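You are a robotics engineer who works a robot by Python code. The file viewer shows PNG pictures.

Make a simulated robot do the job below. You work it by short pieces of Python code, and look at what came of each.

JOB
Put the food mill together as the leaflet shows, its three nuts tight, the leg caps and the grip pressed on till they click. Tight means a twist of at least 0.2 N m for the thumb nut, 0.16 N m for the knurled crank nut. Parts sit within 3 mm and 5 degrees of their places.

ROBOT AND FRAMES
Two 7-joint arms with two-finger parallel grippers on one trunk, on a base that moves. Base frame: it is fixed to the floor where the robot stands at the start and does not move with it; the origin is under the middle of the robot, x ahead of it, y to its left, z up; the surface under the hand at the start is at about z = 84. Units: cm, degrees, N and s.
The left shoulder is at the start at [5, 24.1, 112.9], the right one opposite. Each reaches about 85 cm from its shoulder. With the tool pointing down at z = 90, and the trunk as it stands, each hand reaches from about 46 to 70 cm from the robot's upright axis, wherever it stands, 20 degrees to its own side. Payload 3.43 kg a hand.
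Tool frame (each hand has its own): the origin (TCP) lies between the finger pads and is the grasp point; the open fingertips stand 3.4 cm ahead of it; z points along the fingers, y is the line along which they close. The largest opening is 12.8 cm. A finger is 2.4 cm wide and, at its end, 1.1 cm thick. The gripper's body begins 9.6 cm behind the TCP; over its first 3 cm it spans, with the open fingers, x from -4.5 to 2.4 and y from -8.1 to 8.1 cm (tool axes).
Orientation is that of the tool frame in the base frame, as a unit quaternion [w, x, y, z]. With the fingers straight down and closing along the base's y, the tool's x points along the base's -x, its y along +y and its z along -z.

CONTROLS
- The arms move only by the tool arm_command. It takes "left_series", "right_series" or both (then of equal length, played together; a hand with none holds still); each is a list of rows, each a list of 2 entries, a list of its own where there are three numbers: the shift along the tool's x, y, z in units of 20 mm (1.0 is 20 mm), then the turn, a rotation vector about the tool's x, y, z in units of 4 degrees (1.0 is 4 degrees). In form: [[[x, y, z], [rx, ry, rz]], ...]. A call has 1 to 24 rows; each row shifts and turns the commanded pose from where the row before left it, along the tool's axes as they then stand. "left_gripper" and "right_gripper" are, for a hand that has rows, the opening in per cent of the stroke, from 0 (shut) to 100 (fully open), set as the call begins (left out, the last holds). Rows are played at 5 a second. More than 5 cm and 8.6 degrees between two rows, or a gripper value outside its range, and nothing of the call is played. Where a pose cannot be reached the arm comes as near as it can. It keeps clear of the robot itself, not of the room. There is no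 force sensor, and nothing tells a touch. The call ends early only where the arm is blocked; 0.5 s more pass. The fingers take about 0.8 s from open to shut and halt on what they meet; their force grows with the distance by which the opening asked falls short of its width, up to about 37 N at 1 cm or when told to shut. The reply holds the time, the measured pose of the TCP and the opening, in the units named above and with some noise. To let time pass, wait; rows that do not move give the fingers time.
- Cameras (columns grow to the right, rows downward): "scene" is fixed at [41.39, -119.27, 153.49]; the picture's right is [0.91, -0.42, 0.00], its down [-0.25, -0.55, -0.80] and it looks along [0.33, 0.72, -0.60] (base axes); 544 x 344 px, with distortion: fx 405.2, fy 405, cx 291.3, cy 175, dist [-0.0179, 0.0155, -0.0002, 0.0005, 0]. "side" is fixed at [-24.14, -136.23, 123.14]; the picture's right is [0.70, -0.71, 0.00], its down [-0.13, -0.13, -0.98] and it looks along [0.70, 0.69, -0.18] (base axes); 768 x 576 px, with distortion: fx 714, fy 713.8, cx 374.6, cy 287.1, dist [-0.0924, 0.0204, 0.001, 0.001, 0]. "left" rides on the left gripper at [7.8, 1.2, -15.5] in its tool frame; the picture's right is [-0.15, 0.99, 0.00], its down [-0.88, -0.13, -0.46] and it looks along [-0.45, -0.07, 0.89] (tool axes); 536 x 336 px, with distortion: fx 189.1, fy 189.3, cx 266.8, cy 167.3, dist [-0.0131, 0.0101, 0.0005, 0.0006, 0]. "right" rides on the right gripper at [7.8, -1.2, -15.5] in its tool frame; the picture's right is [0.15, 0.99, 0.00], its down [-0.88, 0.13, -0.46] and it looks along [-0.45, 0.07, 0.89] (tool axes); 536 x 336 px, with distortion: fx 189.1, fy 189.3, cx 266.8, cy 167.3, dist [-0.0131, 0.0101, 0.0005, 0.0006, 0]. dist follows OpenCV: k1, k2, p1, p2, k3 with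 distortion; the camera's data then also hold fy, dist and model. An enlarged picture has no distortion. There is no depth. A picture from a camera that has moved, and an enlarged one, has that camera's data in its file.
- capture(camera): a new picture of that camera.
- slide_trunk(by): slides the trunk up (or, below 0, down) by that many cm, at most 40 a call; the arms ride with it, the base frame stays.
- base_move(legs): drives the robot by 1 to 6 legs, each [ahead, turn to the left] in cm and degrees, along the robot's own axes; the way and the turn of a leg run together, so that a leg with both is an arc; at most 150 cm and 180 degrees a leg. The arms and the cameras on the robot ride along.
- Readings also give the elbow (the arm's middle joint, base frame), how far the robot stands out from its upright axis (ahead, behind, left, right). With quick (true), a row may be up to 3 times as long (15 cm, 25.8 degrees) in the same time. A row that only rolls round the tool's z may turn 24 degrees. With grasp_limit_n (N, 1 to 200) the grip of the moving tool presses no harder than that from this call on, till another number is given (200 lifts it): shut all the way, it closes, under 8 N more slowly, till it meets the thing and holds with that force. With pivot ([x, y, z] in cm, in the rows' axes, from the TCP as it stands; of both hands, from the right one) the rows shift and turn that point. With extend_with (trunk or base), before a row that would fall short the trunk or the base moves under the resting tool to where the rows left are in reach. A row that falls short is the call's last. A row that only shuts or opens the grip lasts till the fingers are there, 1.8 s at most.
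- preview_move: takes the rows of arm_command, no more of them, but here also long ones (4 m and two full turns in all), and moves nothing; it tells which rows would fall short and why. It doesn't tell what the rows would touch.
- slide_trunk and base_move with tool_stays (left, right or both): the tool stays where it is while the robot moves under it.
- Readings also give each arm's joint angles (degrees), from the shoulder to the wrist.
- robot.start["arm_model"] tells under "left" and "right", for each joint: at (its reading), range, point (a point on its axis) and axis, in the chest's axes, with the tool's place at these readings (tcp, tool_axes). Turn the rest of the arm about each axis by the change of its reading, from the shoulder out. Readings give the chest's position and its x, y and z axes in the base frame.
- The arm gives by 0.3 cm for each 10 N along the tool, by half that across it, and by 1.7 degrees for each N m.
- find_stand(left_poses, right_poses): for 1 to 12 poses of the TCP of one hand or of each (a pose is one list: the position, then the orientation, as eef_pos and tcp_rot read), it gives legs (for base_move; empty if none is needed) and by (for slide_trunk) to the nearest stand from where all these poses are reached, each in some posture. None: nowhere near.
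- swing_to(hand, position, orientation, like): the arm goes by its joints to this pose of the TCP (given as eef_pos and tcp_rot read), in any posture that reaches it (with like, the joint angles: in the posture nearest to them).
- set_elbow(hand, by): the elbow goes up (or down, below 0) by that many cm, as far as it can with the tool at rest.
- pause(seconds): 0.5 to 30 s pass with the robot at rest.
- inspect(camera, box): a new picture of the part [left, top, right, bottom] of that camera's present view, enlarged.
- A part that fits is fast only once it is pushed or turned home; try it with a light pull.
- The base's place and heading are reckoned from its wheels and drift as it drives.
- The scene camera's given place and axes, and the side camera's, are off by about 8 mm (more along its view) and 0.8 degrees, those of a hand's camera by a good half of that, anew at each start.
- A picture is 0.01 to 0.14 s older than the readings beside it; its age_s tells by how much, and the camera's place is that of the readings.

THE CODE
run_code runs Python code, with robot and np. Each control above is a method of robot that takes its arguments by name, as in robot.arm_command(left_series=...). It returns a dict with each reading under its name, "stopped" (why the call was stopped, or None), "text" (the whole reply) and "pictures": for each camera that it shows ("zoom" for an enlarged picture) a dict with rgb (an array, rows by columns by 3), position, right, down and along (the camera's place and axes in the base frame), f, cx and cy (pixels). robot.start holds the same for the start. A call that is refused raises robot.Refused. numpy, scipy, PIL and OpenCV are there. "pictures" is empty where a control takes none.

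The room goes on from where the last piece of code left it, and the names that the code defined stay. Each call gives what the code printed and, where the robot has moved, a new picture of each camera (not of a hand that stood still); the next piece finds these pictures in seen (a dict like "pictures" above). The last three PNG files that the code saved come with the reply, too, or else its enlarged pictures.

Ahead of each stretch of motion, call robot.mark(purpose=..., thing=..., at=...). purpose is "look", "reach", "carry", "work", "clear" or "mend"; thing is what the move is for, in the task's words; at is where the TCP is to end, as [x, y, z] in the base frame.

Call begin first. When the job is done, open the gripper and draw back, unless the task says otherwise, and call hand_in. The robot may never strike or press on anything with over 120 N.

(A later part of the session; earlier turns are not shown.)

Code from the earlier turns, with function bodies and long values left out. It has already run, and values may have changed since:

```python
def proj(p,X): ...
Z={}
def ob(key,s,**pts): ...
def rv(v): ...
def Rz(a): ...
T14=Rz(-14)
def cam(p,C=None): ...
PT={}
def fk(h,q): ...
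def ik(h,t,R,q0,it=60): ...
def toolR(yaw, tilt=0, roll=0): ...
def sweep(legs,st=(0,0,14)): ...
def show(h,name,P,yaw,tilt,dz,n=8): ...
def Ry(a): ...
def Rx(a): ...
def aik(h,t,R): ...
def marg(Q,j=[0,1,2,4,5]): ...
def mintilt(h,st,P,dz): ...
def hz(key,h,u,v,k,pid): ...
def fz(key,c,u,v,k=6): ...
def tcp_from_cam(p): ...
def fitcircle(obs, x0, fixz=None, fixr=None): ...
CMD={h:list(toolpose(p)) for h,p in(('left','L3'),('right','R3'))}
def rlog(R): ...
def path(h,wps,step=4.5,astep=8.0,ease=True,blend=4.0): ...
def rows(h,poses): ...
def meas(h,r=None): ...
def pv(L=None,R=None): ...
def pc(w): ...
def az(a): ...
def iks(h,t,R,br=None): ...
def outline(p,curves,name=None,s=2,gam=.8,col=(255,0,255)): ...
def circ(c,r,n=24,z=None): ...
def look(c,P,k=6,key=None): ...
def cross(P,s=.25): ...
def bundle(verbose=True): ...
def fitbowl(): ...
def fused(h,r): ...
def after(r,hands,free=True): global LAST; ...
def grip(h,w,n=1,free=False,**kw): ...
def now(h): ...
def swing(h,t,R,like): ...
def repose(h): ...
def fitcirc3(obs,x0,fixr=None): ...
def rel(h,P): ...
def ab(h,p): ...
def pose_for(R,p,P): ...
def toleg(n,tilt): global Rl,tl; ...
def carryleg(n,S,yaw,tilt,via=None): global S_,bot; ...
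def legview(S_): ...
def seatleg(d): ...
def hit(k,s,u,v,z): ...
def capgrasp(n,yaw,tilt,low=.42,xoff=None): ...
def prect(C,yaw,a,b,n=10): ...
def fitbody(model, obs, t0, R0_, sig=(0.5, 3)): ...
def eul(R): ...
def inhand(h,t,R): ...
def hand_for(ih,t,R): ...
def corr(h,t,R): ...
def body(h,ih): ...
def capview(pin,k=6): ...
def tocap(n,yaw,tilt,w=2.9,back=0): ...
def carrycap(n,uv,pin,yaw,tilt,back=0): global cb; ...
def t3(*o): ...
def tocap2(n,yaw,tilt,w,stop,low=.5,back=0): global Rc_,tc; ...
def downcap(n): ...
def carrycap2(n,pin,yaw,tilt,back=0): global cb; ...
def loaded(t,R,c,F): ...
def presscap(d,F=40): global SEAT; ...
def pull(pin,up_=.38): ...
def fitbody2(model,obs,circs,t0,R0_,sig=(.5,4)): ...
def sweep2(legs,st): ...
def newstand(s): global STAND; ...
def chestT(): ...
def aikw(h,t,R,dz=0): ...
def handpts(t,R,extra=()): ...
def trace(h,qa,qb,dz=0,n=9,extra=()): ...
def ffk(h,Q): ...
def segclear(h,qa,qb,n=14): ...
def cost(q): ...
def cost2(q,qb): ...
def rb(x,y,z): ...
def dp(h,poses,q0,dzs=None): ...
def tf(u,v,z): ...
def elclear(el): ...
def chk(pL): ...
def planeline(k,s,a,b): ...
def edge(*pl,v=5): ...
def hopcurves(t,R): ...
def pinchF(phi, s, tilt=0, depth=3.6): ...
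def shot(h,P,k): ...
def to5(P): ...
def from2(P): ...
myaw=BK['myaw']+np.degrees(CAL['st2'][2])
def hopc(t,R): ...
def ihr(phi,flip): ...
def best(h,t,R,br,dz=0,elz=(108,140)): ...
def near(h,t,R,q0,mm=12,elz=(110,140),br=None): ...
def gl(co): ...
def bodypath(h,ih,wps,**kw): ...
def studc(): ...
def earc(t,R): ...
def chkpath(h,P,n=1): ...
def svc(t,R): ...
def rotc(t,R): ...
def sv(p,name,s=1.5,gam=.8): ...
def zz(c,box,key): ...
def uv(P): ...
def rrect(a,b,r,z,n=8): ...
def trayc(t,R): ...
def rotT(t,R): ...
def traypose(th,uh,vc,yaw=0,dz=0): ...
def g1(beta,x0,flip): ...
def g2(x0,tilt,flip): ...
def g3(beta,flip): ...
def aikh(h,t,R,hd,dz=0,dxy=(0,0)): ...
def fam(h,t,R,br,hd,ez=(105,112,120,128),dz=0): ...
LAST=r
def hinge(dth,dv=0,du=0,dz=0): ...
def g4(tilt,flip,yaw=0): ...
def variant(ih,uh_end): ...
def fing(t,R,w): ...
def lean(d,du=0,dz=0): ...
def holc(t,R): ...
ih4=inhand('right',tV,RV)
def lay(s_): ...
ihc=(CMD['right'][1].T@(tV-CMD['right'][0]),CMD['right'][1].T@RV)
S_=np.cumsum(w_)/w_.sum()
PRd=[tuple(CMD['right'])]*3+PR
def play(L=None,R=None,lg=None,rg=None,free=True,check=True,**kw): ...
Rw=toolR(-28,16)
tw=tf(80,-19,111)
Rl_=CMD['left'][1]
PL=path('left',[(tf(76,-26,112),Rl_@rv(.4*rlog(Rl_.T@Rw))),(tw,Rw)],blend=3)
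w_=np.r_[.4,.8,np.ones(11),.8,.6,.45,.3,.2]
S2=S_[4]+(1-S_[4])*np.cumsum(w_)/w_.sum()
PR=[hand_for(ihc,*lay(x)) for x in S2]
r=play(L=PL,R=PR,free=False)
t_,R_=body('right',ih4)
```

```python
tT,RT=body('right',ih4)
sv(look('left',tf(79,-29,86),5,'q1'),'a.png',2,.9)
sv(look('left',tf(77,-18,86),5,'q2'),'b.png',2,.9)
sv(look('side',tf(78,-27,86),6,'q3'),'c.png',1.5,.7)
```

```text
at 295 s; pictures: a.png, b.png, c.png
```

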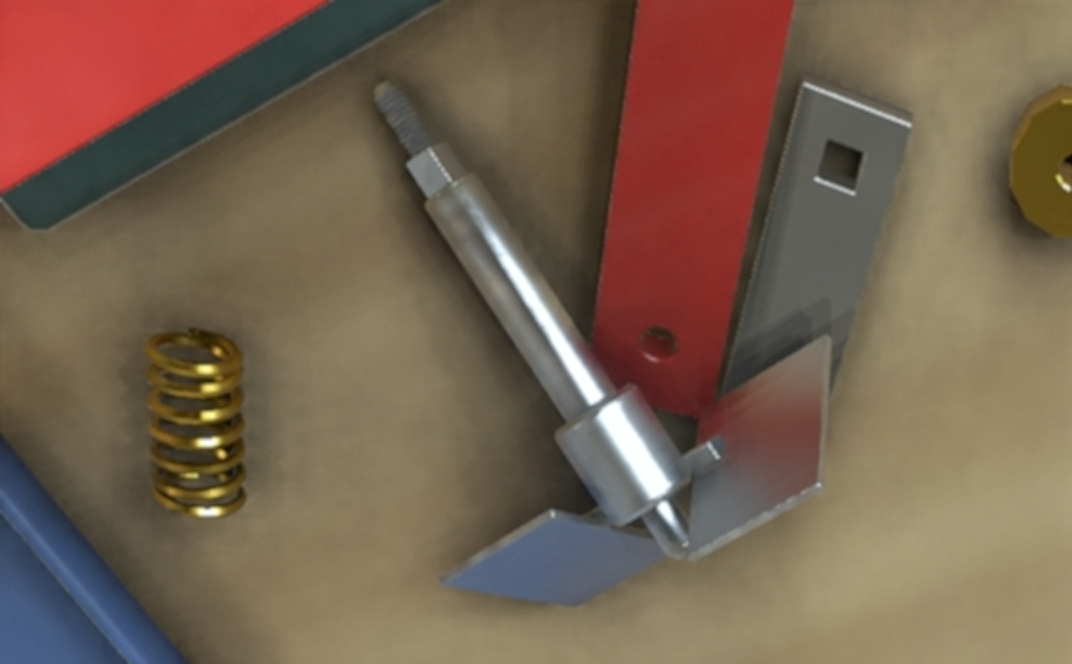

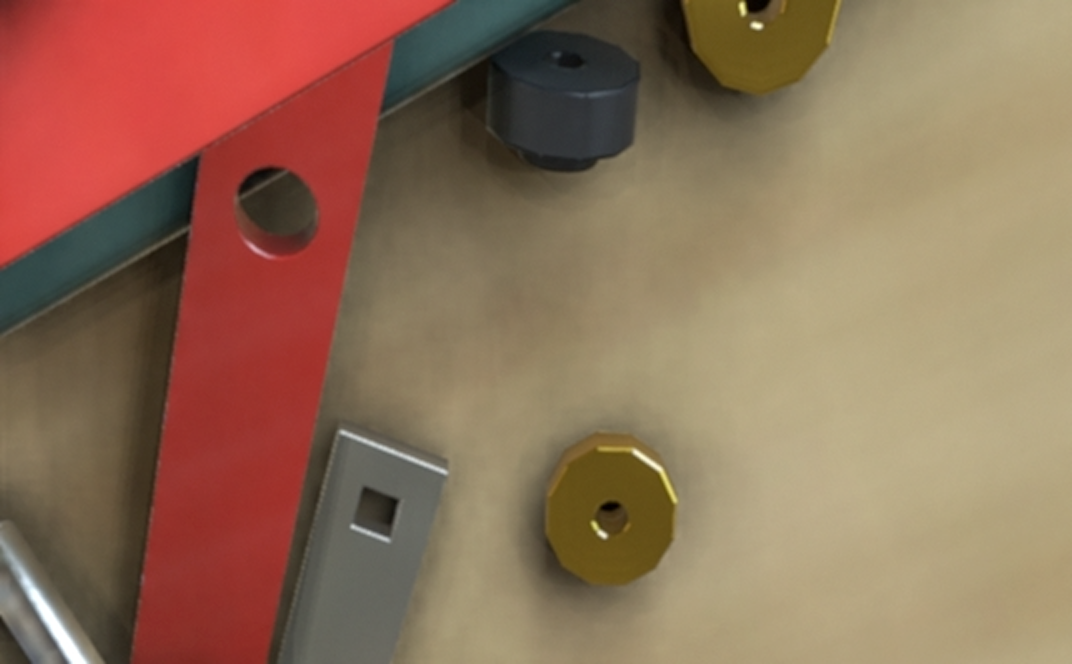

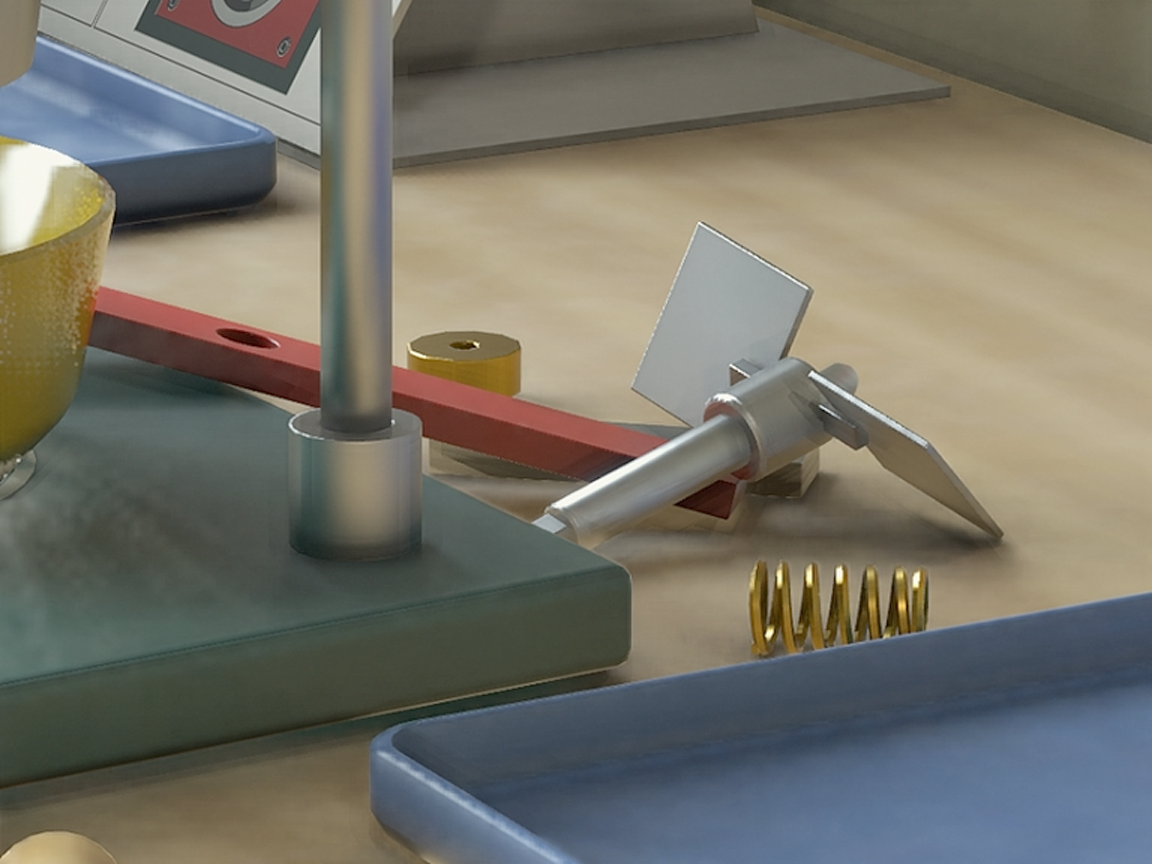

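```python
def T3(*o):
    x=t3(*o); return np.array(x[0] if isinstance(x,tuple) else x)
ob('q2',2,nut1=(610,517),barC2=(277,211),csq2=(375,514)); ob('p2',2,nut1=(599,161),barC2=(347,208),nut2=(347,74)); ob('q3',1.5,nut1=(464,345),barC2=(248,338)); ob('p1',2,nut2=(567,47))
bundle(False)
F={}
F['tip']=T3(('q1',2,385,89),('p2',2,426,503))
F['sh']=T3(('q1',2,449,192),('p2',2,498,476),('q3',1.5,567,524))
F['hubtop']=T3(('q1',2,594,409),('p2',2,673,398),('q3',1.5,729,436))
F['pin']=T3(('q1',2,682,552),('p2',2,789,350),('q3',1.5,852,374))
F['bladeDn']=T3(('q1',2,442,581),('p2',2,865,526),('q3',1.5,1000,537))
F['bladeDn2']=T3(('q1',2,577,603),('p2',2,818,410),('q3',1.5,926,444))
F['bladeUp']=T3(('q1',2,828,337),('p2',2,713,180),('q3',1.5,700,223))
F['bladeUp2']=T3(('q1',2,820,487),('p2',2,762,285),('q3',1.5,810,288))
F['sprA']=T3(('q1',2,194,350),('q3',1.5,759,608)); F['sprB']=T3(('q1',2,199,497),('q3',1.5,922,611))
for k in F: print(k,uv(F[k])[0])
for k in('nut1','nut2','barC2'): print(k,uv(PT[k])[0])
print('barhole',uv(T3(('q1',2,658,343),('p2',2,645,381))),'csq',uv(T3(('q2',2,375,514),('p2',2,559,284))),'cn top',uv(T3(('q2',2,566,60),('p2',2,345,140))))
d_=F['tip']-F['pin']; print(np.linalg.norm(d_),d_/np.linalg.norm(d_)@T14,np.linalg.norm(F['hubtop']-F['pin']),np.linalg.norm(F['sh']-F['hubtop']),np.linalg.norm(F['sprA']-F['sprB']))
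print('base edge',uv([hit('q1',2,50,229,86.2),hit('q1',2,440,2,86.2),hit('q2',2,575,2,86.2)]),'plate',uv([hit('p1',2,226,211,102.3),hit('p1',2,570,2,102.3)]))
```

```text
tip [ 74.32 -29.68  84.28]
sh [ 76.25 -29.51  84.82]
hubtop [ 80.76 -28.8   85.95]
pin [ 83.91 -28.51  86.79]
bladeDn [ 83.9  -34.25  85.07]
bladeDn2 [ 84.13 -31.12  86.37]
bladeUp [ 82.12 -23.64  88.7 ]
bladeUp2 [ 84.   -25.58  87.27]
sprA [ 76.77 -36.05  84.82]
sprB [ 79.33 -38.04  84.91]
nut1 [ 80.52 -18.02  85.39]
nut2 [ 74.06 -12.65  85.39]
barC2 [ 73.38 -21.11  87.24]
barhole [[ 80.33 -27.16  85.21]] csq [[ 78.81 -22.28  84.76]] cn top [[ 73.64 -15.95  85.56]]
9.979807652943865 [-0.96 -0.12 -0.25] 3.272861518890376 4.706580944336253 3.2424630986039236
base edge [[ 73.6  -36.21  86.2 ]
 [ 73.27 -27.2   86.2 ]
 [ 72.85 -15.5   86.2 ]] plate [[ 71.35 -34.27 102.3 ]
 [ 70.43 -13.04 102.3 ]]
at 295 s; pictures: none, as the robot has not moved
```

```python
o_=np.r_[PT['rot'][:2],86.05]
for nm,a_,b_ in[('outer hi',(516,155),(447,643)),('outer lo',(618,147),(314,703)),('inner hi',(499,249),(586,615))]:
    print(nm,((T3(('ro1',2,*a_),('ro3',1.5,*b_))-o_)@T14).round(2))
az_=(F['tip']-F['pin']); az_/=np.linalg.norm(az_); o_=F['hubtop']-2.15*az_
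for k in('bladeDn','bladeDn2','bladeUp','bladeUp2','pin','sh','tip'):
    d_=F[k]-o_; print(k,'axial',(d_@az_).round(2),'radial',np.linalg.norm(d_-(d_@az_)*az_).round(2))
F['bu3']=T3(('p2',2,662,283),('q3',1.5,632,388)); F['bd3']=T3(('p2',2,720,387),('q3',1.5,808,374),('q1',2,553,510)); F['bd4']=T3(('p2',2,767,498),('q3',1.5,926,444),('q1',2,553,510))
for k in('bu3','bd4'):
    d_=F[k]-o_; print(k,uv(F[k]),'axial',(d_@az_).round(2),'radial',np.linalg.norm(d_-(d_@az_)*az_).round(2))
```

```text
outer hi [-4.67 -1.62  0.95]
outer lo [-4.57  1.79 -1.24]
inner hi [-1.14 -1.69  0.93]
bladeDn axial -0.0 radial 5.98
bladeDn2 axial -0.92 radial 2.74
bladeUp axial -0.45 radial 5.4
bladeUp2 axial -1.67 radial 2.82
pin axial -1.12 radial 0.1
sh axial 6.85 radial 0.18
tip axial 8.86 radial 0.1
bu3 [[ 81.32 -23.9   85.7 ]] axial 1.1 radial 4.83
bd4 [[ 82.95 -31.67  85.43]] axial 0.51 radial 3.27
at 295 s; pictures: none, as the robot has not moved
```

```python
BA=np.array([[-4.65,-1.65,.95],[-4.6,1.75,-1.2],[-1.15,1.75,-1.2],[-1.15,-1.65,.95]]); BB=BA*[-1,-1,1]; BC=np.vstack([BA,BB])
pk=[('q1',2,[(828,337),(820,487),(692,558),(442,581),(577,603),(553,510)]),('p2',2,[(713,180),(762,285),(662,283),(865,526),(818,410),(767,498),(720,387)]),('q3',1.5,[(700,223),(810,288),(632,388),(1000,537),(926,444),(808,374)])]
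x_=np.cross([0,0,1],az_); x_/=np.linalg.norm(x_); Rb0=np.c_[x_,np.cross(az_,x_),az_]
def cst(sp):
    R=Rb0@Rz(sp); X=BC@R.T+o_; return sum(np.linalg.norm((proj(cam(k),X)+.5)[None]*s_-np.array(p)[:,None],axis=2).min(1).sum() for k,s_,p in pk)
sp=min(range(0,180,2),key=cst); print(sp,cst(sp)/19)
oO,RO=o_,Rb0@Rz(sp)
X=BC@RO.T+oO; print(uv(X))
M3={str(i):BC[i] for i in range(8)}; M3.update(tip=[0,0,8.9],sh=[0,0,6.87],hubtop=[0,0,2.15],pin=[0,0,-1.15])
obs=[]
for (k,s_,p),ex in zip(pk,[dict(tip=(385,89),sh=(449,192),hubtop=(594,409),pin=(682,552)),dict(tip=(426,503),sh=(498,476),hubtop=(673,398),pin=(789,350)),dict(sh=(567,524),hubtop=(729,436),pin=(852,374))]):
    Dm=np.linalg.norm((proj(cam(k),X)+.5)[None]*s_-np.array(p)[:,None],axis=2); d_={str(Dm[i].argmin()):p[i] for i in range(len(p)) if Dm[i].min()<45}; d_.update(ex); obs.append((k,s_,d_))
oO,RO=fitbody2(M3,obs,[],oO,RO,sig=(1,10)); print(uv(oO),(T14.T@RO).round(2)); print(uv(BC@RO.T+oO))
def edges(Q,n=8): return np.array([a+(b-a)*k/n for a,b in zip(Q,np.roll(Q,-1,0)) for k in range(n)])
def rotc(t,R): return [t+circ([0,0,0],r_,12,z)@R.T for r_,z in((.3,-1.0),(1,0),(1,2.15),(.6,6.87),(.3,8.9))]+[t+edges(B_)@R.T for B_ in(BA,BB)]
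outline(Z['q1'],rotc(oO,RO),'a.png',s=2); outline(Z['q3'],rotc(oO,RO),'b.png',s=1.5,gam=.7)
```

```text
166 5.336126684665767
[[ 82.39 -33.55  86.72]
 [ 85.17 -32.33  84.08]
 [ 84.56 -29.03  84.89]
 [ 81.76 -30.2   87.54]
 [ 81.44 -23.77  85.8 ]
 [ 82.79 -24.48  89.52]
 [ 83.4  -27.78  88.71]
 [ 82.06 -27.11  84.98]]
fit res 6.1
[[ 82.81 -28.55  86.43]] [[-0.19  0.2  -0.96]
 [ 0.96  0.26 -0.13]
 [ 0.22 -0.94 -0.24]]
[[ 82.43 -33.56  86.73]
 [ 85.18 -32.35  84.05]
 [ 84.53 -29.05  84.81]
 [ 81.78 -30.2   87.5 ]
 [ 81.36 -23.8   85.66]
 [ 82.75 -24.44  89.38]
 [ 83.39 -27.75  88.62]
 [ 82.02 -27.15  84.89]]
at 295 s; pictures: a.png, b.png
```

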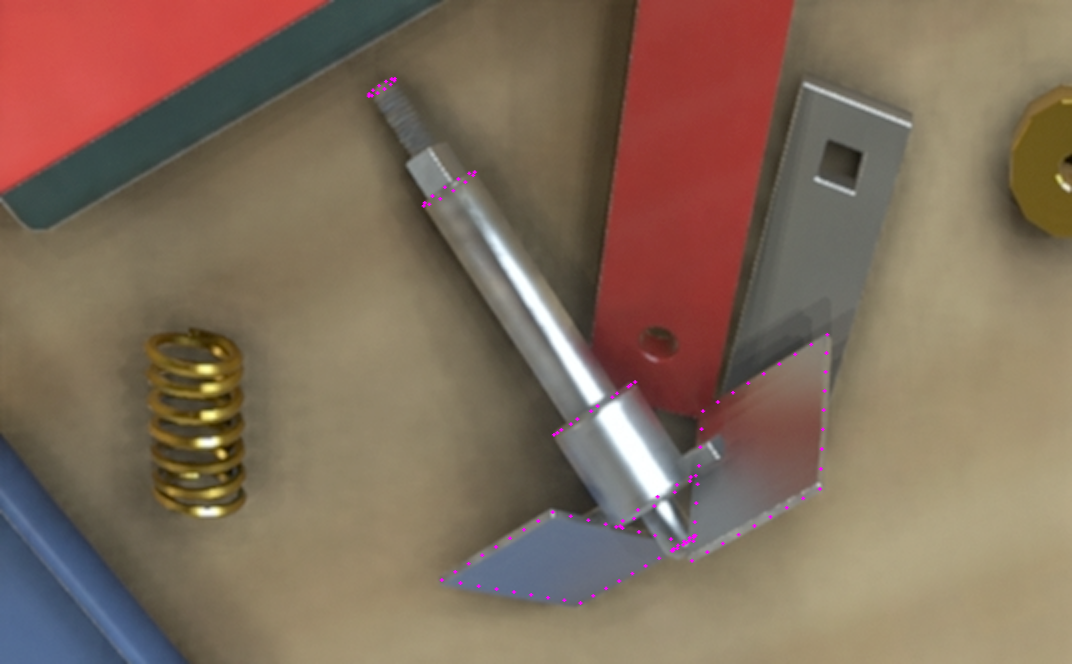

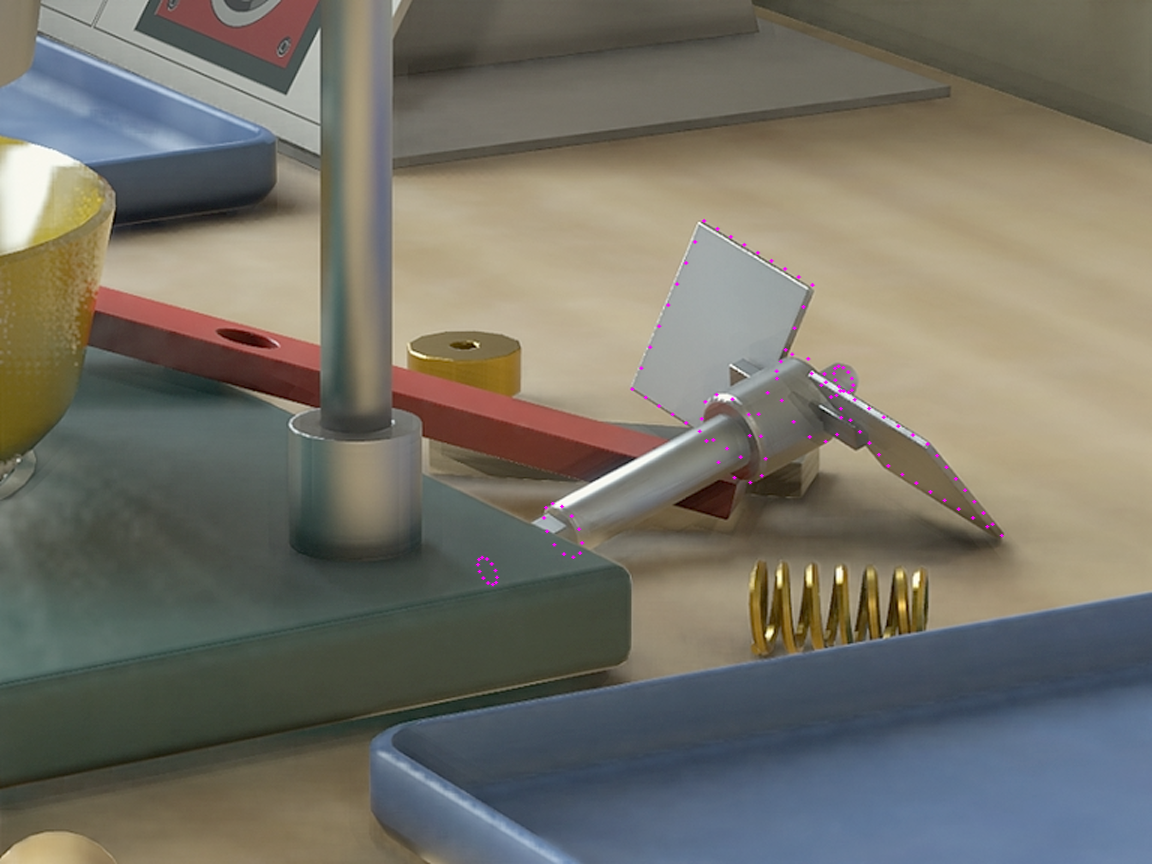

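```python
rad=np.array([1.,0,0]); ch=BB[0]-BB[1]; ch[0]=0; ch/=np.linalg.norm(ch); nb=np.cross(rad,ch)
mid=BB.mean(0); print((T14.T@RO@np.c_[rad,ch,nb]).round(2),mid)
def gb(gam,flip,depth=1.0):
    z=-np.cos(np.radians(gam))*rad+np.sin(np.radians(gam))*ch; y=nb*(1 if flip else -1); R=np.c_[np.cross(y,z),y,z]
    c=mid*[0,1,1]+rad*3.85-ch*.75; t=c+z*depth-3.4*z; return (-R.T@t,R.T)
cpin=np.array([82.9,-26.6,87.55])
for gam in(15,25,35):
    for flip in(0,1):
        t,R=hand_for(gb(gam,flip),oO,RO)
        if R[2,0]<0: continue
        X=uv(fing(t,R,1.6)); tips=X[:32][X[:32,2]<95]
        print(gam,flip,uv(t)[0],'z',(T14.T@R[:,2]).round(2),'lowtip',X[:32,2].min(),'lowbody',X[32:,2].min(),'minu',X[32:,0].min(),'minv',X[:,1].min(),'wrist',uv(t-23.6*R[:,2])[0].round())
        print('    ',fam('left',t,R,1,-17.3),'\n    ',fam('left',t,R,1,-17.3,dz=-8,ez=(100,108,116)))
```

```text
[[-0.19 -0.34 -0.92]
 [ 0.96  0.15 -0.25]
 [ 0.22 -0.93  0.3 ]] [ 2.89 -0.05 -0.12]
15 1 [ 82.24 -22.85  89.14] z [ 0.09 -0.89 -0.45] lowtip 85.9 lowbody 87.28 minu 71.79 minv -26.9 wrist [ 80.  -2. 100.]
     z105 m48 [56, 27, -54, 47, -60, 67, -68] | z112 m47 [73, 31, -100, 47, -16, 57, -82] | z120 m-29 [92, 10, -177, 47, 67, 69, -111] 
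     z100 m47 [60, 32, -53, 58, -62, 68, -55] | z108 m46 [82, 36, -101, 58, -19, 55, -72] | z116 m1 [101, 26, -146, 58, 29, 57, -96]
25 1 [ 82.4  -23.04  89.47] z [ 0.02 -0.81 -0.59] lowtip 85.87 lowbody 89.36 minu 72.85 minv -27.0 wrist [ 82.  -4. 103.]
     z105 m36 [56, 20, -39, 45, -85, 78, -59] | z112 m50 [74, 28, -93, 45, -35, 62, -69] | z120 m-9 [94, 15, -157, 45, 33, 61, -95] 
     z100 m34 [62, 25, -43, 54, -81, 80, -49] | z108 m52 [83, 33, -94, 54, -37, 63, -60] | z116 m8 [101, 25, -138, 54, 9, 58, -80]
35 1 [ 82.56 -23.3   89.76] z [-0.04 -0.7  -0.71] lowtip 85.89 lowbody 91.32 minu 73.78 minv -27.05 wrist [ 84.  -7. 107.]
     z105 m19 [57, 5, -5, 40, -128, 95, -61] | z112 m43 [74, 22, -81, 40, -57, 71, -60] | z120 m-2 [93, 14, -149, 40, 14, 63, -81] 
     z100 m18 [63, 13, -24, 48, -107, 96, -48] | z108 m40 [81, 26, -81, 48, -56, 74, -51] | z116 m11 [101, 20, -135, 48, -4, 64, -69]
at 295 s; pictures: none, as the robot has not moved
```

```python
TAB=83.95
a_=hit('q1',2,806,84,84.55); b_=hit('q1',2,724,390,84.55); c_=hit('q1',2,910,126,84.55); e_=hit('q1',2,835,383,84.55)
dc=(b_-a_)/np.linalg.norm(b_-a_)+(e_-c_)/np.linalg.norm(e_-c_); dc/=np.linalg.norm(dc)
CS=hit('q1',2,841,167,84.55); CP=CS+dc*5.88; print(uv(CS),uv(CP),uv(hit('m1',1.5,774,507,87.45)))
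pinpts=np.vstack([circ(CP*[1,1,0],.45,12,z) for z in np.arange(84.6,87.6,.25)])
def boxd(P,t,R,w):
    X=(P-t)@R; d_=np.c_[np.abs(X[:,0])-1.2,np.abs(np.abs(X[:,1])-(w/2+.55))-.55,X[:,2]-3.4]; return np.linalg.norm(np.maximum(d_,0),axis=1).min()
def gb(gam,r_,c_,depth):
    z=-np.cos(np.radians(gam))*rad+np.sin(np.radians(gam))*ch; y=nb; R=np.c_[np.cross(y,z),y,z]
    c=mid*[0,1,1]+rad*r_+ch*c_; t=c+z*depth-3.4*z; return (-R.T@t,R.T)
for a_ in[(35,3.85,-.75,1.0),(30,4.0,-.6,.8),(25,4.1,-.5,.8)]:
    t,R=hand_for(gb(*a_),oO,RO); G_=np.array([BB[0]+(BB[3]-BB[0])*i/20+(BB[1]-BB[0])*j/20 for i in range(21) for j in range(21)])@RO.T+oO; X=(G_-t)@R
    print(a_,'pin gap',boxd(pinpts,t,R,1.6).round(2),'area',(((np.abs(X[:,0])<1.2)&(X[:,2]<3.4)).mean()*3.47*4.0).round(1))
ihB=gb(28,4.05,-.55,.8); tg,Rg=hand_for(ihB,oO,RO); print(boxd(pinpts,tg,Rg,1.6),uv(tg))
def gs(yaw,tilt,zc=5.3):
    R=toolR(yaw,tilt); t=np.array([0,0,zc])-2.3*R[:,2]; return (-R.T@t,R.T)
# presentation: tip toward the robot and 50 degrees up
zP=T14@np.array([-np.cos(np.radians(52)),-.1,np.sin(np.radians(52))]); zP/=np.linalg.norm(zP)
xP=T14@np.array([-.15,1,.15]); xP-=zP*(xP@zP); xP/=np.linalg.norm(xP); RP=np.c_[xP,np.cross(zP,xP),zP]; oP=tf(81,-38,101)
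tp,Rp=hand_for(ihB,oP,RP); print('left',uv(tp),(T14.T@Rp[:,2]).round(2),uv(fing(tp,Rp,.2))[32:].round().tolist(),'\n',fam('left',tp,Rp,1,-17.3))
ihO=gs(-90,18); t,R=hand_for(ihO,oP,RP); print('right',uv(t),(T14.T@R).round(2),fam('right',t,R,-1,-17.3,(112,120,128)))
t,R=hand_for(ihO,np.r_[PT['svh2'][:2],97.05],Rz(myaw+90)); print('place',uv(t),fam('right',t,R,-1,-17.3,(112,120,128)))
```

```text
[[ 78.92 -22.29  84.55]] [[ 83.19 -26.33  84.55]] [[ 83.21 -26.18  87.45]]
(35, 3.85, -0.75, 1.0) pin gap 0.11 area 4.0
(30, 4.0, -0.6, 0.8) pin gap 0.4 area 3.5
(25, 4.1, -0.5, 0.8) pin gap 0.5 area 3.1
0.44006702244459495 [[ 82.34 -22.74  89.55]]
left [[ 82.36 -31.54 101.51]] [-0.39 -0.91 -0.1 ] [[83.0, -20.0, 94.0], [85.0, -16.0, 95.0], [82.0, -21.0, 102.0], [84.0, -17.0, 103.0], [81.0, -22.0, 110.0], [83.0, -18.0, 111.0], [89.0, -23.0, 95.0], [91.0, -19.0, 95.0], [88.0, -24.0, 103.0], [90.0, -20.0, 103.0], [88.0, -24.0, 111.0], [89.0, -20.0, 111.0]] 
 far
right [[ 75.85 -38.76 106.43]] [[-0.56 -0.08  0.83]
 [ 0.01  0.99  0.1 ]
 [-0.83  0.06 -0.55]] z112 m29 [72, 29, -72, 117, 27, -85, 73] | z120 m38 [91, 31, -93, 117, 34, -77, 88] | z128 m39 [106, 29, -108, 117, 39, -69, 99]
place [[ 61.   -22.08 104.54]] z112 m-3 [73, -11, -63, 93, 52, -119, 81] | z120 m12 [90, -5, -78, 93, 73, -102, 90] | z128 m19 [105, -4, -91, 93, 86, -88, 92]
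at 295 s; pictures: none, as the robot has not moved
```

```python
qL=np.array(LAST['left_joint angles']); qR=np.array(LAST['right_joint angles'])
qLg=near('left',tg,Rg,qL,br=1,elz=(108,125))[1]; print(qLg.round())
res=[]
for el_ in(25,40,55):
 for azm in(-180,-155,-130,-105):
  for spin in(-40,-20,0,20,40):
    zP=T14@np.array([np.cos(np.radians(el_))*np.cos(np.radians(azm)),np.cos(np.radians(el_))*np.sin(np.radians(azm)),np.sin(np.radians(el_))])
    xP=np.cross(zP,[0,0,1.]); xP/=np.linalg.norm(xP); RP=np.c_[xP,np.cross(zP,xP),zP]@Rz(spin); oP=tf(81,-38,101)
    l=near('left',*hand_for(ihB,oP,RP),qLg,mm=20,br=1,elz=(112,132))
    if l is None or l[1][3]<35: continue
    for gy in(-135,-90,-45,0,180):
        ih=gs(gy,18); g=near('right',*hand_for(ih,oP,RP),np.array([90,30,-90,80,90,-70,20]),mm=20,br=-1,elz=(114,132))
        if g is None or g[1][3]<35: continue
        for fy in(90,-90):
            f_=near('right',*hand_for(ih,np.r_[PT['svh2'][:2],99],Rz(myaw+fy)),g[1],mm=14,br=-1,elz=(116,134))
            if f_ is None: continue
            res.append((round(l[0]+g[0]+f_[0]),el_,azm,spin,gy,fy,round(np.degrees(np.linalg.norm(rlog(RO.T@RP)))),l[1].round().astype(int).tolist(),g[1].round().astype(int).tolist(),f_[1].round().astype(int).tolist()))
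res.sort()
for x in res[:12]: print(x)
```

```text
[ 75.  27. -93.  44. -38.  63. -67.]
(368, 55, -155, 0, 0, 90, 73, [76, 24, -102, 45, 11, 69, -25], [90, 38, -80, 91, 93, -61, -71], [93, 7, -77, 89, 96, -86, -13])
(384, 55, -155, 0, -45, 90, 73, [76, 24, -102, 45, 11, 69, -25], [90, 45, -86, 106, 75, -47, -11], [99, 6, -83, 98, 88, -83, 43])
(420, 55, -155, 20, 0, 90, 80, [75, 31, -114, 69, 47, 53, -62], [91, 33, -79, 85, 95, -69, -92], [93, 7, -77, 89, 96, -86, -13])
(437, 55, -155, 20, -45, 90, 80, [75, 31, -114, 69, 47, 53, -62], [92, 43, -87, 99, 88, -49, -40], [103, 6, -87, 98, 91, -79, 43])
(441, 40, -155, 0, 0, 90, 59, [75, 28, -91, 53, -8, 61, -28], [89, 49, -88, 106, 82, -39, -66], [99, 8, -85, 89, 103, -79, -14])
(442, 55, -155, 0, -90, 90, 73, [76, 24, -102, 45, 11, 69, -25], [92, 42, -91, 114, 49, -55, 58], [96, -5, -80, 92, 78, -100, 90])
(442, 55, -130, -20, -90, 90, 78, [75, 35, -90, 69, -11, 46, -3], [90, 47, -88, 105, 76, -41, 33], [96, -5, -80, 92, 78, -100, 90])
(462, 40, -155, 0, -45, 90, 59, [75, 28, -91, 53, -8, 61, -28], [89, 52, -97, 116, 43, -28, 12], [110, 6, -95, 98, 98, -71, 42])
(466, 55, -105, -40, 180, -90, 89, [78, 39, -90, 81, -27, 33, 25], [99, 29, -89, 81, 95, -70, 108], [99, 8, -85, 89, 103, -79, -14])
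(477, 55, -155, 20, -90, 90, 80, [75, 31, -114, 69, 47, 53, -62], [88, 44, -85, 112, 58, -50, 28], [96, -5, -80, 92, 78, -100, 90])
(478, 55, -130, -20, 0, 90, 78, [75, 35, -90, 69, -11, 46, -3], [87, 36, -78, 75, 114, -66, -95], [106, 8, -93, 89, 111, -72, -16])
(482, 55, -130, -20, -45, 90, 78, [75, 35, -90, 69, -11, 46, -3], [87, 46, -83, 92, 106, -45, -41], [99, 6, -83, 98, 88, -83, 43])
at 295 s; pictures: none, as the robot has not moved
```

```python
MC=np.r_[(PT['sL'][:2]+PT['sR'][:2])/2,0]; d_=PT['sL']-PT['sR']; myaw=np.degrees(np.arctan2(d_[1],d_[0]))-90; print(uv(MC),myaw)
ST={'L':PT['sL'].copy(),'R':PT['sR'].copy()}
def handall(t,R,w):
    P=[[x,s_*y,z] for x in(-1.2,1.2) for s_ in(-1,1) for y in(w/2,w/2+1.4) for z in np.arange(3.4,-9.7,-1.6)]
    P+=[[x,y,z] for x in(-4.5,-1,2.4) for y in np.linspace(-8.1,8.1,7) for z in(-9.6,-12,-14.5)]
    P+=[[x,y,z] for x in(6.5,10.6) for y in(-3,0,3) for z in(-14.5,-19)]+[[5*np.cos(a),5*np.sin(a),z] for a in np.arange(0,6.28,.785) for z in(-16,-20,-24,-28)]
    return np.array(P)@R.T+t
def milld(X):
    Y=(np.atleast_2d(X)-MC)@Rz(myaw); A=np.abs(Y)
    bx=lambda c,h:np.linalg.norm(np.maximum(np.abs(Y-c)-h,0),axis=1)
    Cx=np.c_[A[:,0]-7.55,A[:,1]-10.8]; cyl=lambda C_,r_,z0,z1:np.hypot(np.maximum(np.linalg.norm(C_,axis=1)-r_,0),np.maximum(np.maximum(z0-Y[:,2],Y[:,2]-z1),0))
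    return np.min([bx([0,0,102.05],[9.35,12.6,.35]),bx([0,0,85.1],[11.5,14.6,1.15]),cyl(Cx,.75,86,102),cyl(Cx,1.2,86,88.8),cyl(Cx,1.0,102,104.35),cyl(np.c_[Y[:,0],A[:,1]-9.4],.3,102,104.85),cyl(Y[:,:2],6.5,86,102)],axis=0)
def clr(P,w): print('mill gap',[milld(handall(t,R,w)).min().round(1) for t,R in P],'low',min(handall(t,R,w)[:,2].min() for t,R in P).round(1))
el_,azm=55,-155
zP=T14@np.array([np.cos(np.radians(el_))*np.cos(np.radians(azm)),np.cos(np.radians(el_))*np.sin(np.radians(azm)),np.sin(np.radians(el_))])
xP=np.cross(zP,[0,0,1.]); xP/=np.linalg.norm(xP); RP=np.c_[xP,np.cross(zP,xP),zP]; oP=tf(81,-38,101)
ihO=gs(-45,18); tr,Rr=hand_for(ihO,oP,RP); wait=tr-Rr[:,2]*8; print(uv(tr),uv(wait))
pre=tg-Rg[:,2]*4; t_,R_=CMD['left']
PL=path('left',[(pre-Rg[:,2]*4+[0,0,4],R_@rv(.8*rlog(R_.T@Rg))),(pre,Rg,2.5)],blend=3); clr(PL,4.5); chkpath('left',PL,4)
t_,R_=CMD['right']
PR=path('right',[(t_+T14@[-1.5,1,5],R_,2.5),(wait,Rr)],blend=3); clr(PR,3.4); chkpath('right',PR,4)
print(len(PL),len(PR))
```

```text
[[ 61.52 -22.1    0.  ]] -11.882142610968103
[[ 76.95 -40.44 106.85]] [[ 72.43 -44.48 112.07]]
mill gap [np.float64(9.4), np.float64(9.4), np.float64(9.2), np.float64(8.6), np.float64(8.0), np.float64(7.6), np.float64(7.3), np.float64(7.1), np.float64(7.1), np.float64(7.1), np.float64(7.2), np.float64(7.3), np.float64(7.0), np.float64(6.3), np.float64(5.5), np.float64(4.5), np.float64(4.1), np.float64(3.6), np.float64(3.3)] low 88.0
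[ 73.1 -37.7 110.5] low 106.7 ([108, 28, -95, 75, -83, 86, -140], array([ 54.,  -9., 129.]))
[ 73.9 -37.2 107.1] low 102.4 ([104, 24, -97, 59, -71, 88, -126], array([ 54., -11., 127.]))
[ 74.7 -36.7 103.6] low 98.7 ([98, 23, -96, 45, -61, 89, -111], array([ 55., -12., 124.]))
[ 75.5 -36.3 100.1] low 96.3 ([91, 25, -95, 38, -50, 87, -94], array([ 55., -11., 120.]))
[ 75.4 -37.8  94.7] low 90.1 ([83, 30, -96, 43, -39, 73, -74], array([ 55.,  -8., 116.]))
[ 75.1 -39.   92.1] low 86.8 ([79, 32, -95, 47, -36, 66, -67], array([ 54.,  -7., 115.]))
mill gap [np.float64(28.3), np.float64(27.4), np.float64(24.9), np.float64(22.9), np.float64(21.0), np.float64(19.2), np.float64(17.9), np.float64(16.8), np.float64(15.0), np.float64(12.7), np.float64(10.8), np.float64(9.5), np.float64(8.9)] low 85.9
[ 65.7 -87.7  89.5] low 85.9 ([87, 23, -109, 28, 106, -71, 1], array([ 34., -78., 118.]))
[ 63.3 -79.2  98.6] low 94.7 ([102, 45, -109, 80, 93, -62, 13], array([ 26., -85., 124.]))
[ 61.3 -69.3 105.9] low 100.9 ([111, 53, -109, 105, 87, -50, 4], array([ 21., -87., 127.]))
[ 59.5 -60.7 112.1] low 106.0 ([116, 54, -107, 115, 90, -40, -12], array([ 20., -87., 128.]))
[ 59.5 -60.7 112.1] low 106.0 ([116, 54, -107, 115, 90, -40, -12], array([ 20., -87., 128.]))
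19 13
at 295 s; pictures: none, as the robot has not moved
```

```python
np.set_printoptions(legacy='1.25')
robot.mark(purpose='mend',thing='rotor',at=[float(x) for x in pre])
r=grip('right',3.4)
r=play(L=PL,R=PR,lg=pc(1.7))
outline(look('left',oO+RO@[3,0,0],3,'q4'),rotc(oO,RO)+[pinpts],'a.png',s=2)
outline(look('side',oO+RO@[3,0,0],6,'q5'),rotc(oO,RO),'b.png',s=1.5,gam=.7)
```

```text
right t=296 at [ 66.05 -88.06  88.15] err [ 0.03  0.03 -0.02] [ 0.1  -0.08 -0.12] w 3.36 q [84, 19, -108, 18, 108, -71, -4] el [ 36 -75 117] chest 120.1 
left t=301 at [ 75.15 -38.92  92.01] err [ 0.02  0.05 -0.06] [0.01 0.11 0.14] w 1.66 q [74, 31, -83, 46, -47, 69, -64] el [ 54  -7 113] chest 119.9 
right t=301 at [ 59.48 -60.73 112.08] err [-0.04 -0.05  0.  ] [ 0.1   0.18 -0.3 ] w 3.36 q [116, 54, -106, 114, 90, -41, -12] el [ 20 -87 128] chest 119.9
at 301 s; pictures: scene, right, left, side, a.png, b.png
```

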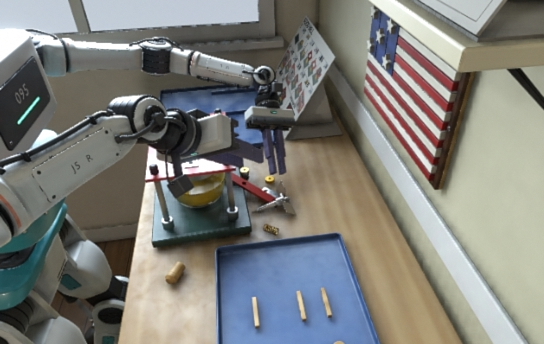

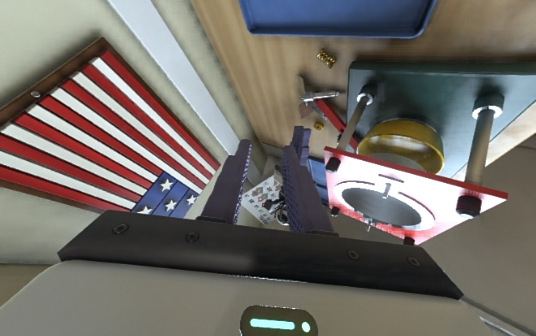

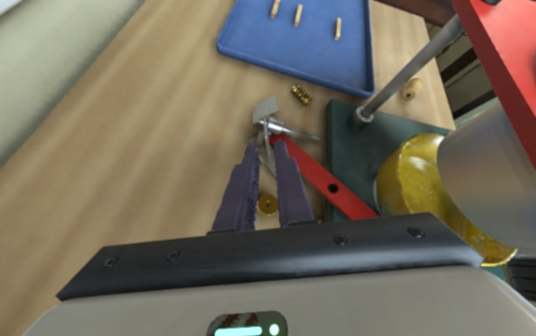

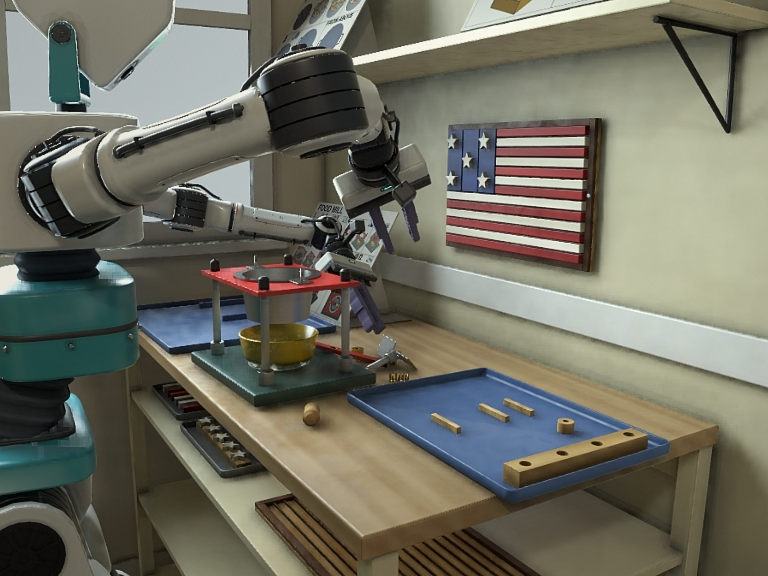

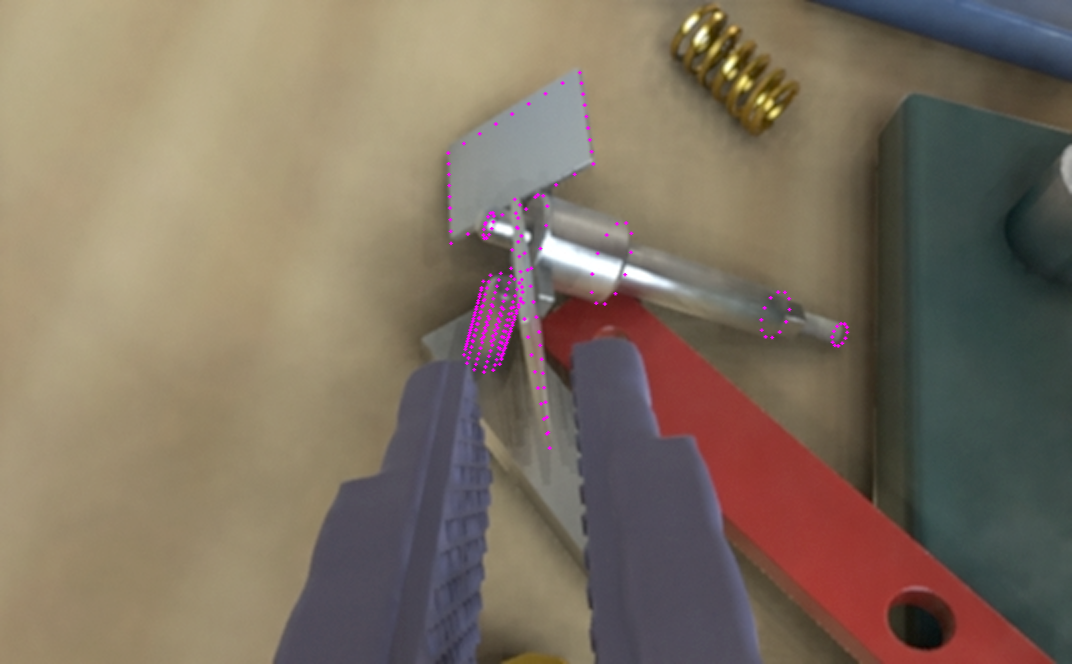

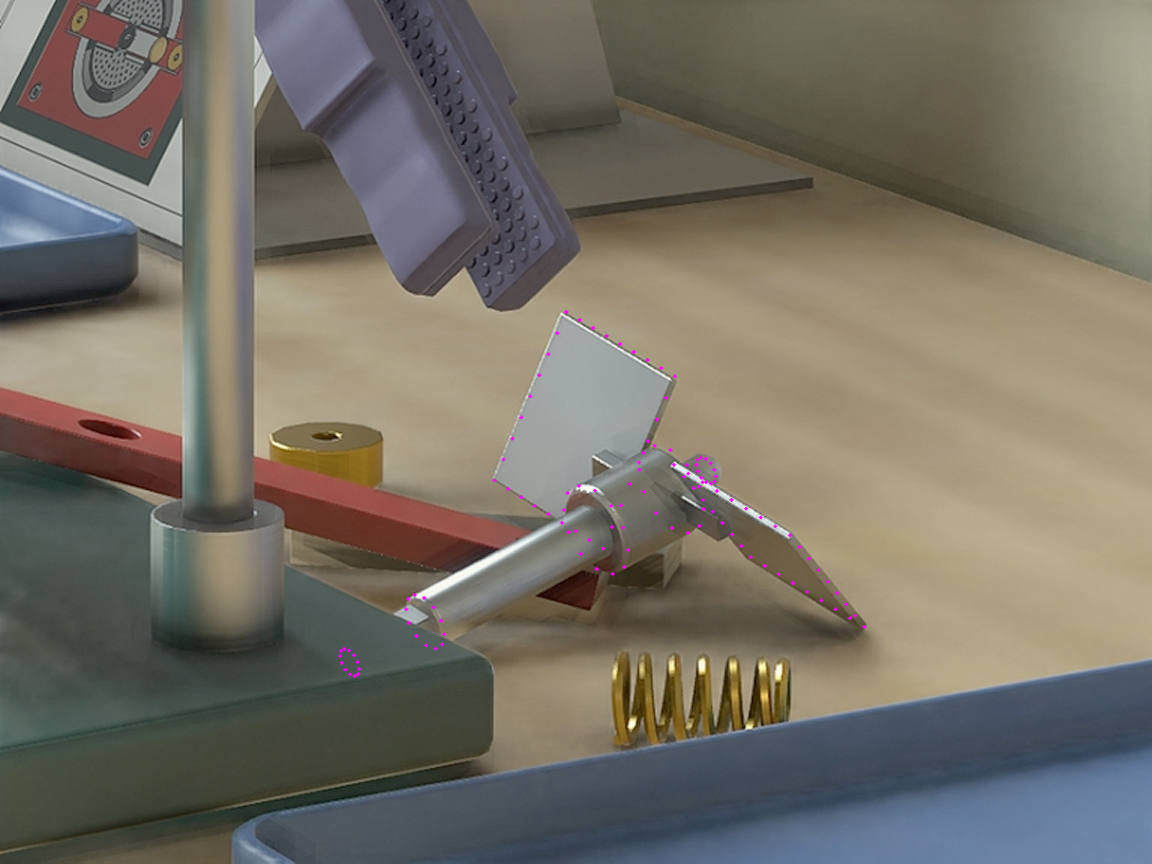

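```python
robot.mark(purpose='mend',thing='rotor',at=[float(x) for x in tg])
r=play(L=path('left',[corr('left',tg,Rg)],step=1.2))
r=grip('left',0,grasp_limit_n=200)
ihB=inhand('left',oO,RO); t_,R_=CMD['left']
r=play(L=path('left',[(t_+[0,0,3.2],R_)],step=1.0))
o2,R2=body('left',ihB)
outline(look('left',o2+R2@[0,0,2],2.5,'q4'),rotc(o2,R2),'a.png',s=2)
outline(look('side',o2+R2@[0,0,2],6,'q5'),rotc(o2,R2),'b.png',s=1.5,gam=.7)
outline(look('scene',o2+R2@[0,0,2],6,'q6'),rotc(o2,R2),'c.png',s=2,gam=1)
```

```text
left t=302 at [ 74.32 -41.94  89.52] err [-0.06  0.07 -0.06] [0.01 0.2  0.15] w 1.66 q [72, 27, -84, 44, -47, 66, -64] el [ 54  -9 112] chest 119.9 
left t=303 at [ 74.35 -41.92  89.52] err [-0.01  0.06 -0.04] [0.02 0.06 0.12] w 0.14 q [72, 27, -84, 44, -47, 66, -64] el [ 54  -9 112] chest 119.9 
left t=304 at [ 74.42 -42.04  92.86] err [ 0.06 -0.06  0.1 ] [ 0.28 -0.12 -0.27] w 0.14 q [76, 29, -87, 48, -45, 66, -61] el [ 54  -8 113] chest 119.87
at 304 s; pictures: scene, left, side, a.png, b.png, c.png
```

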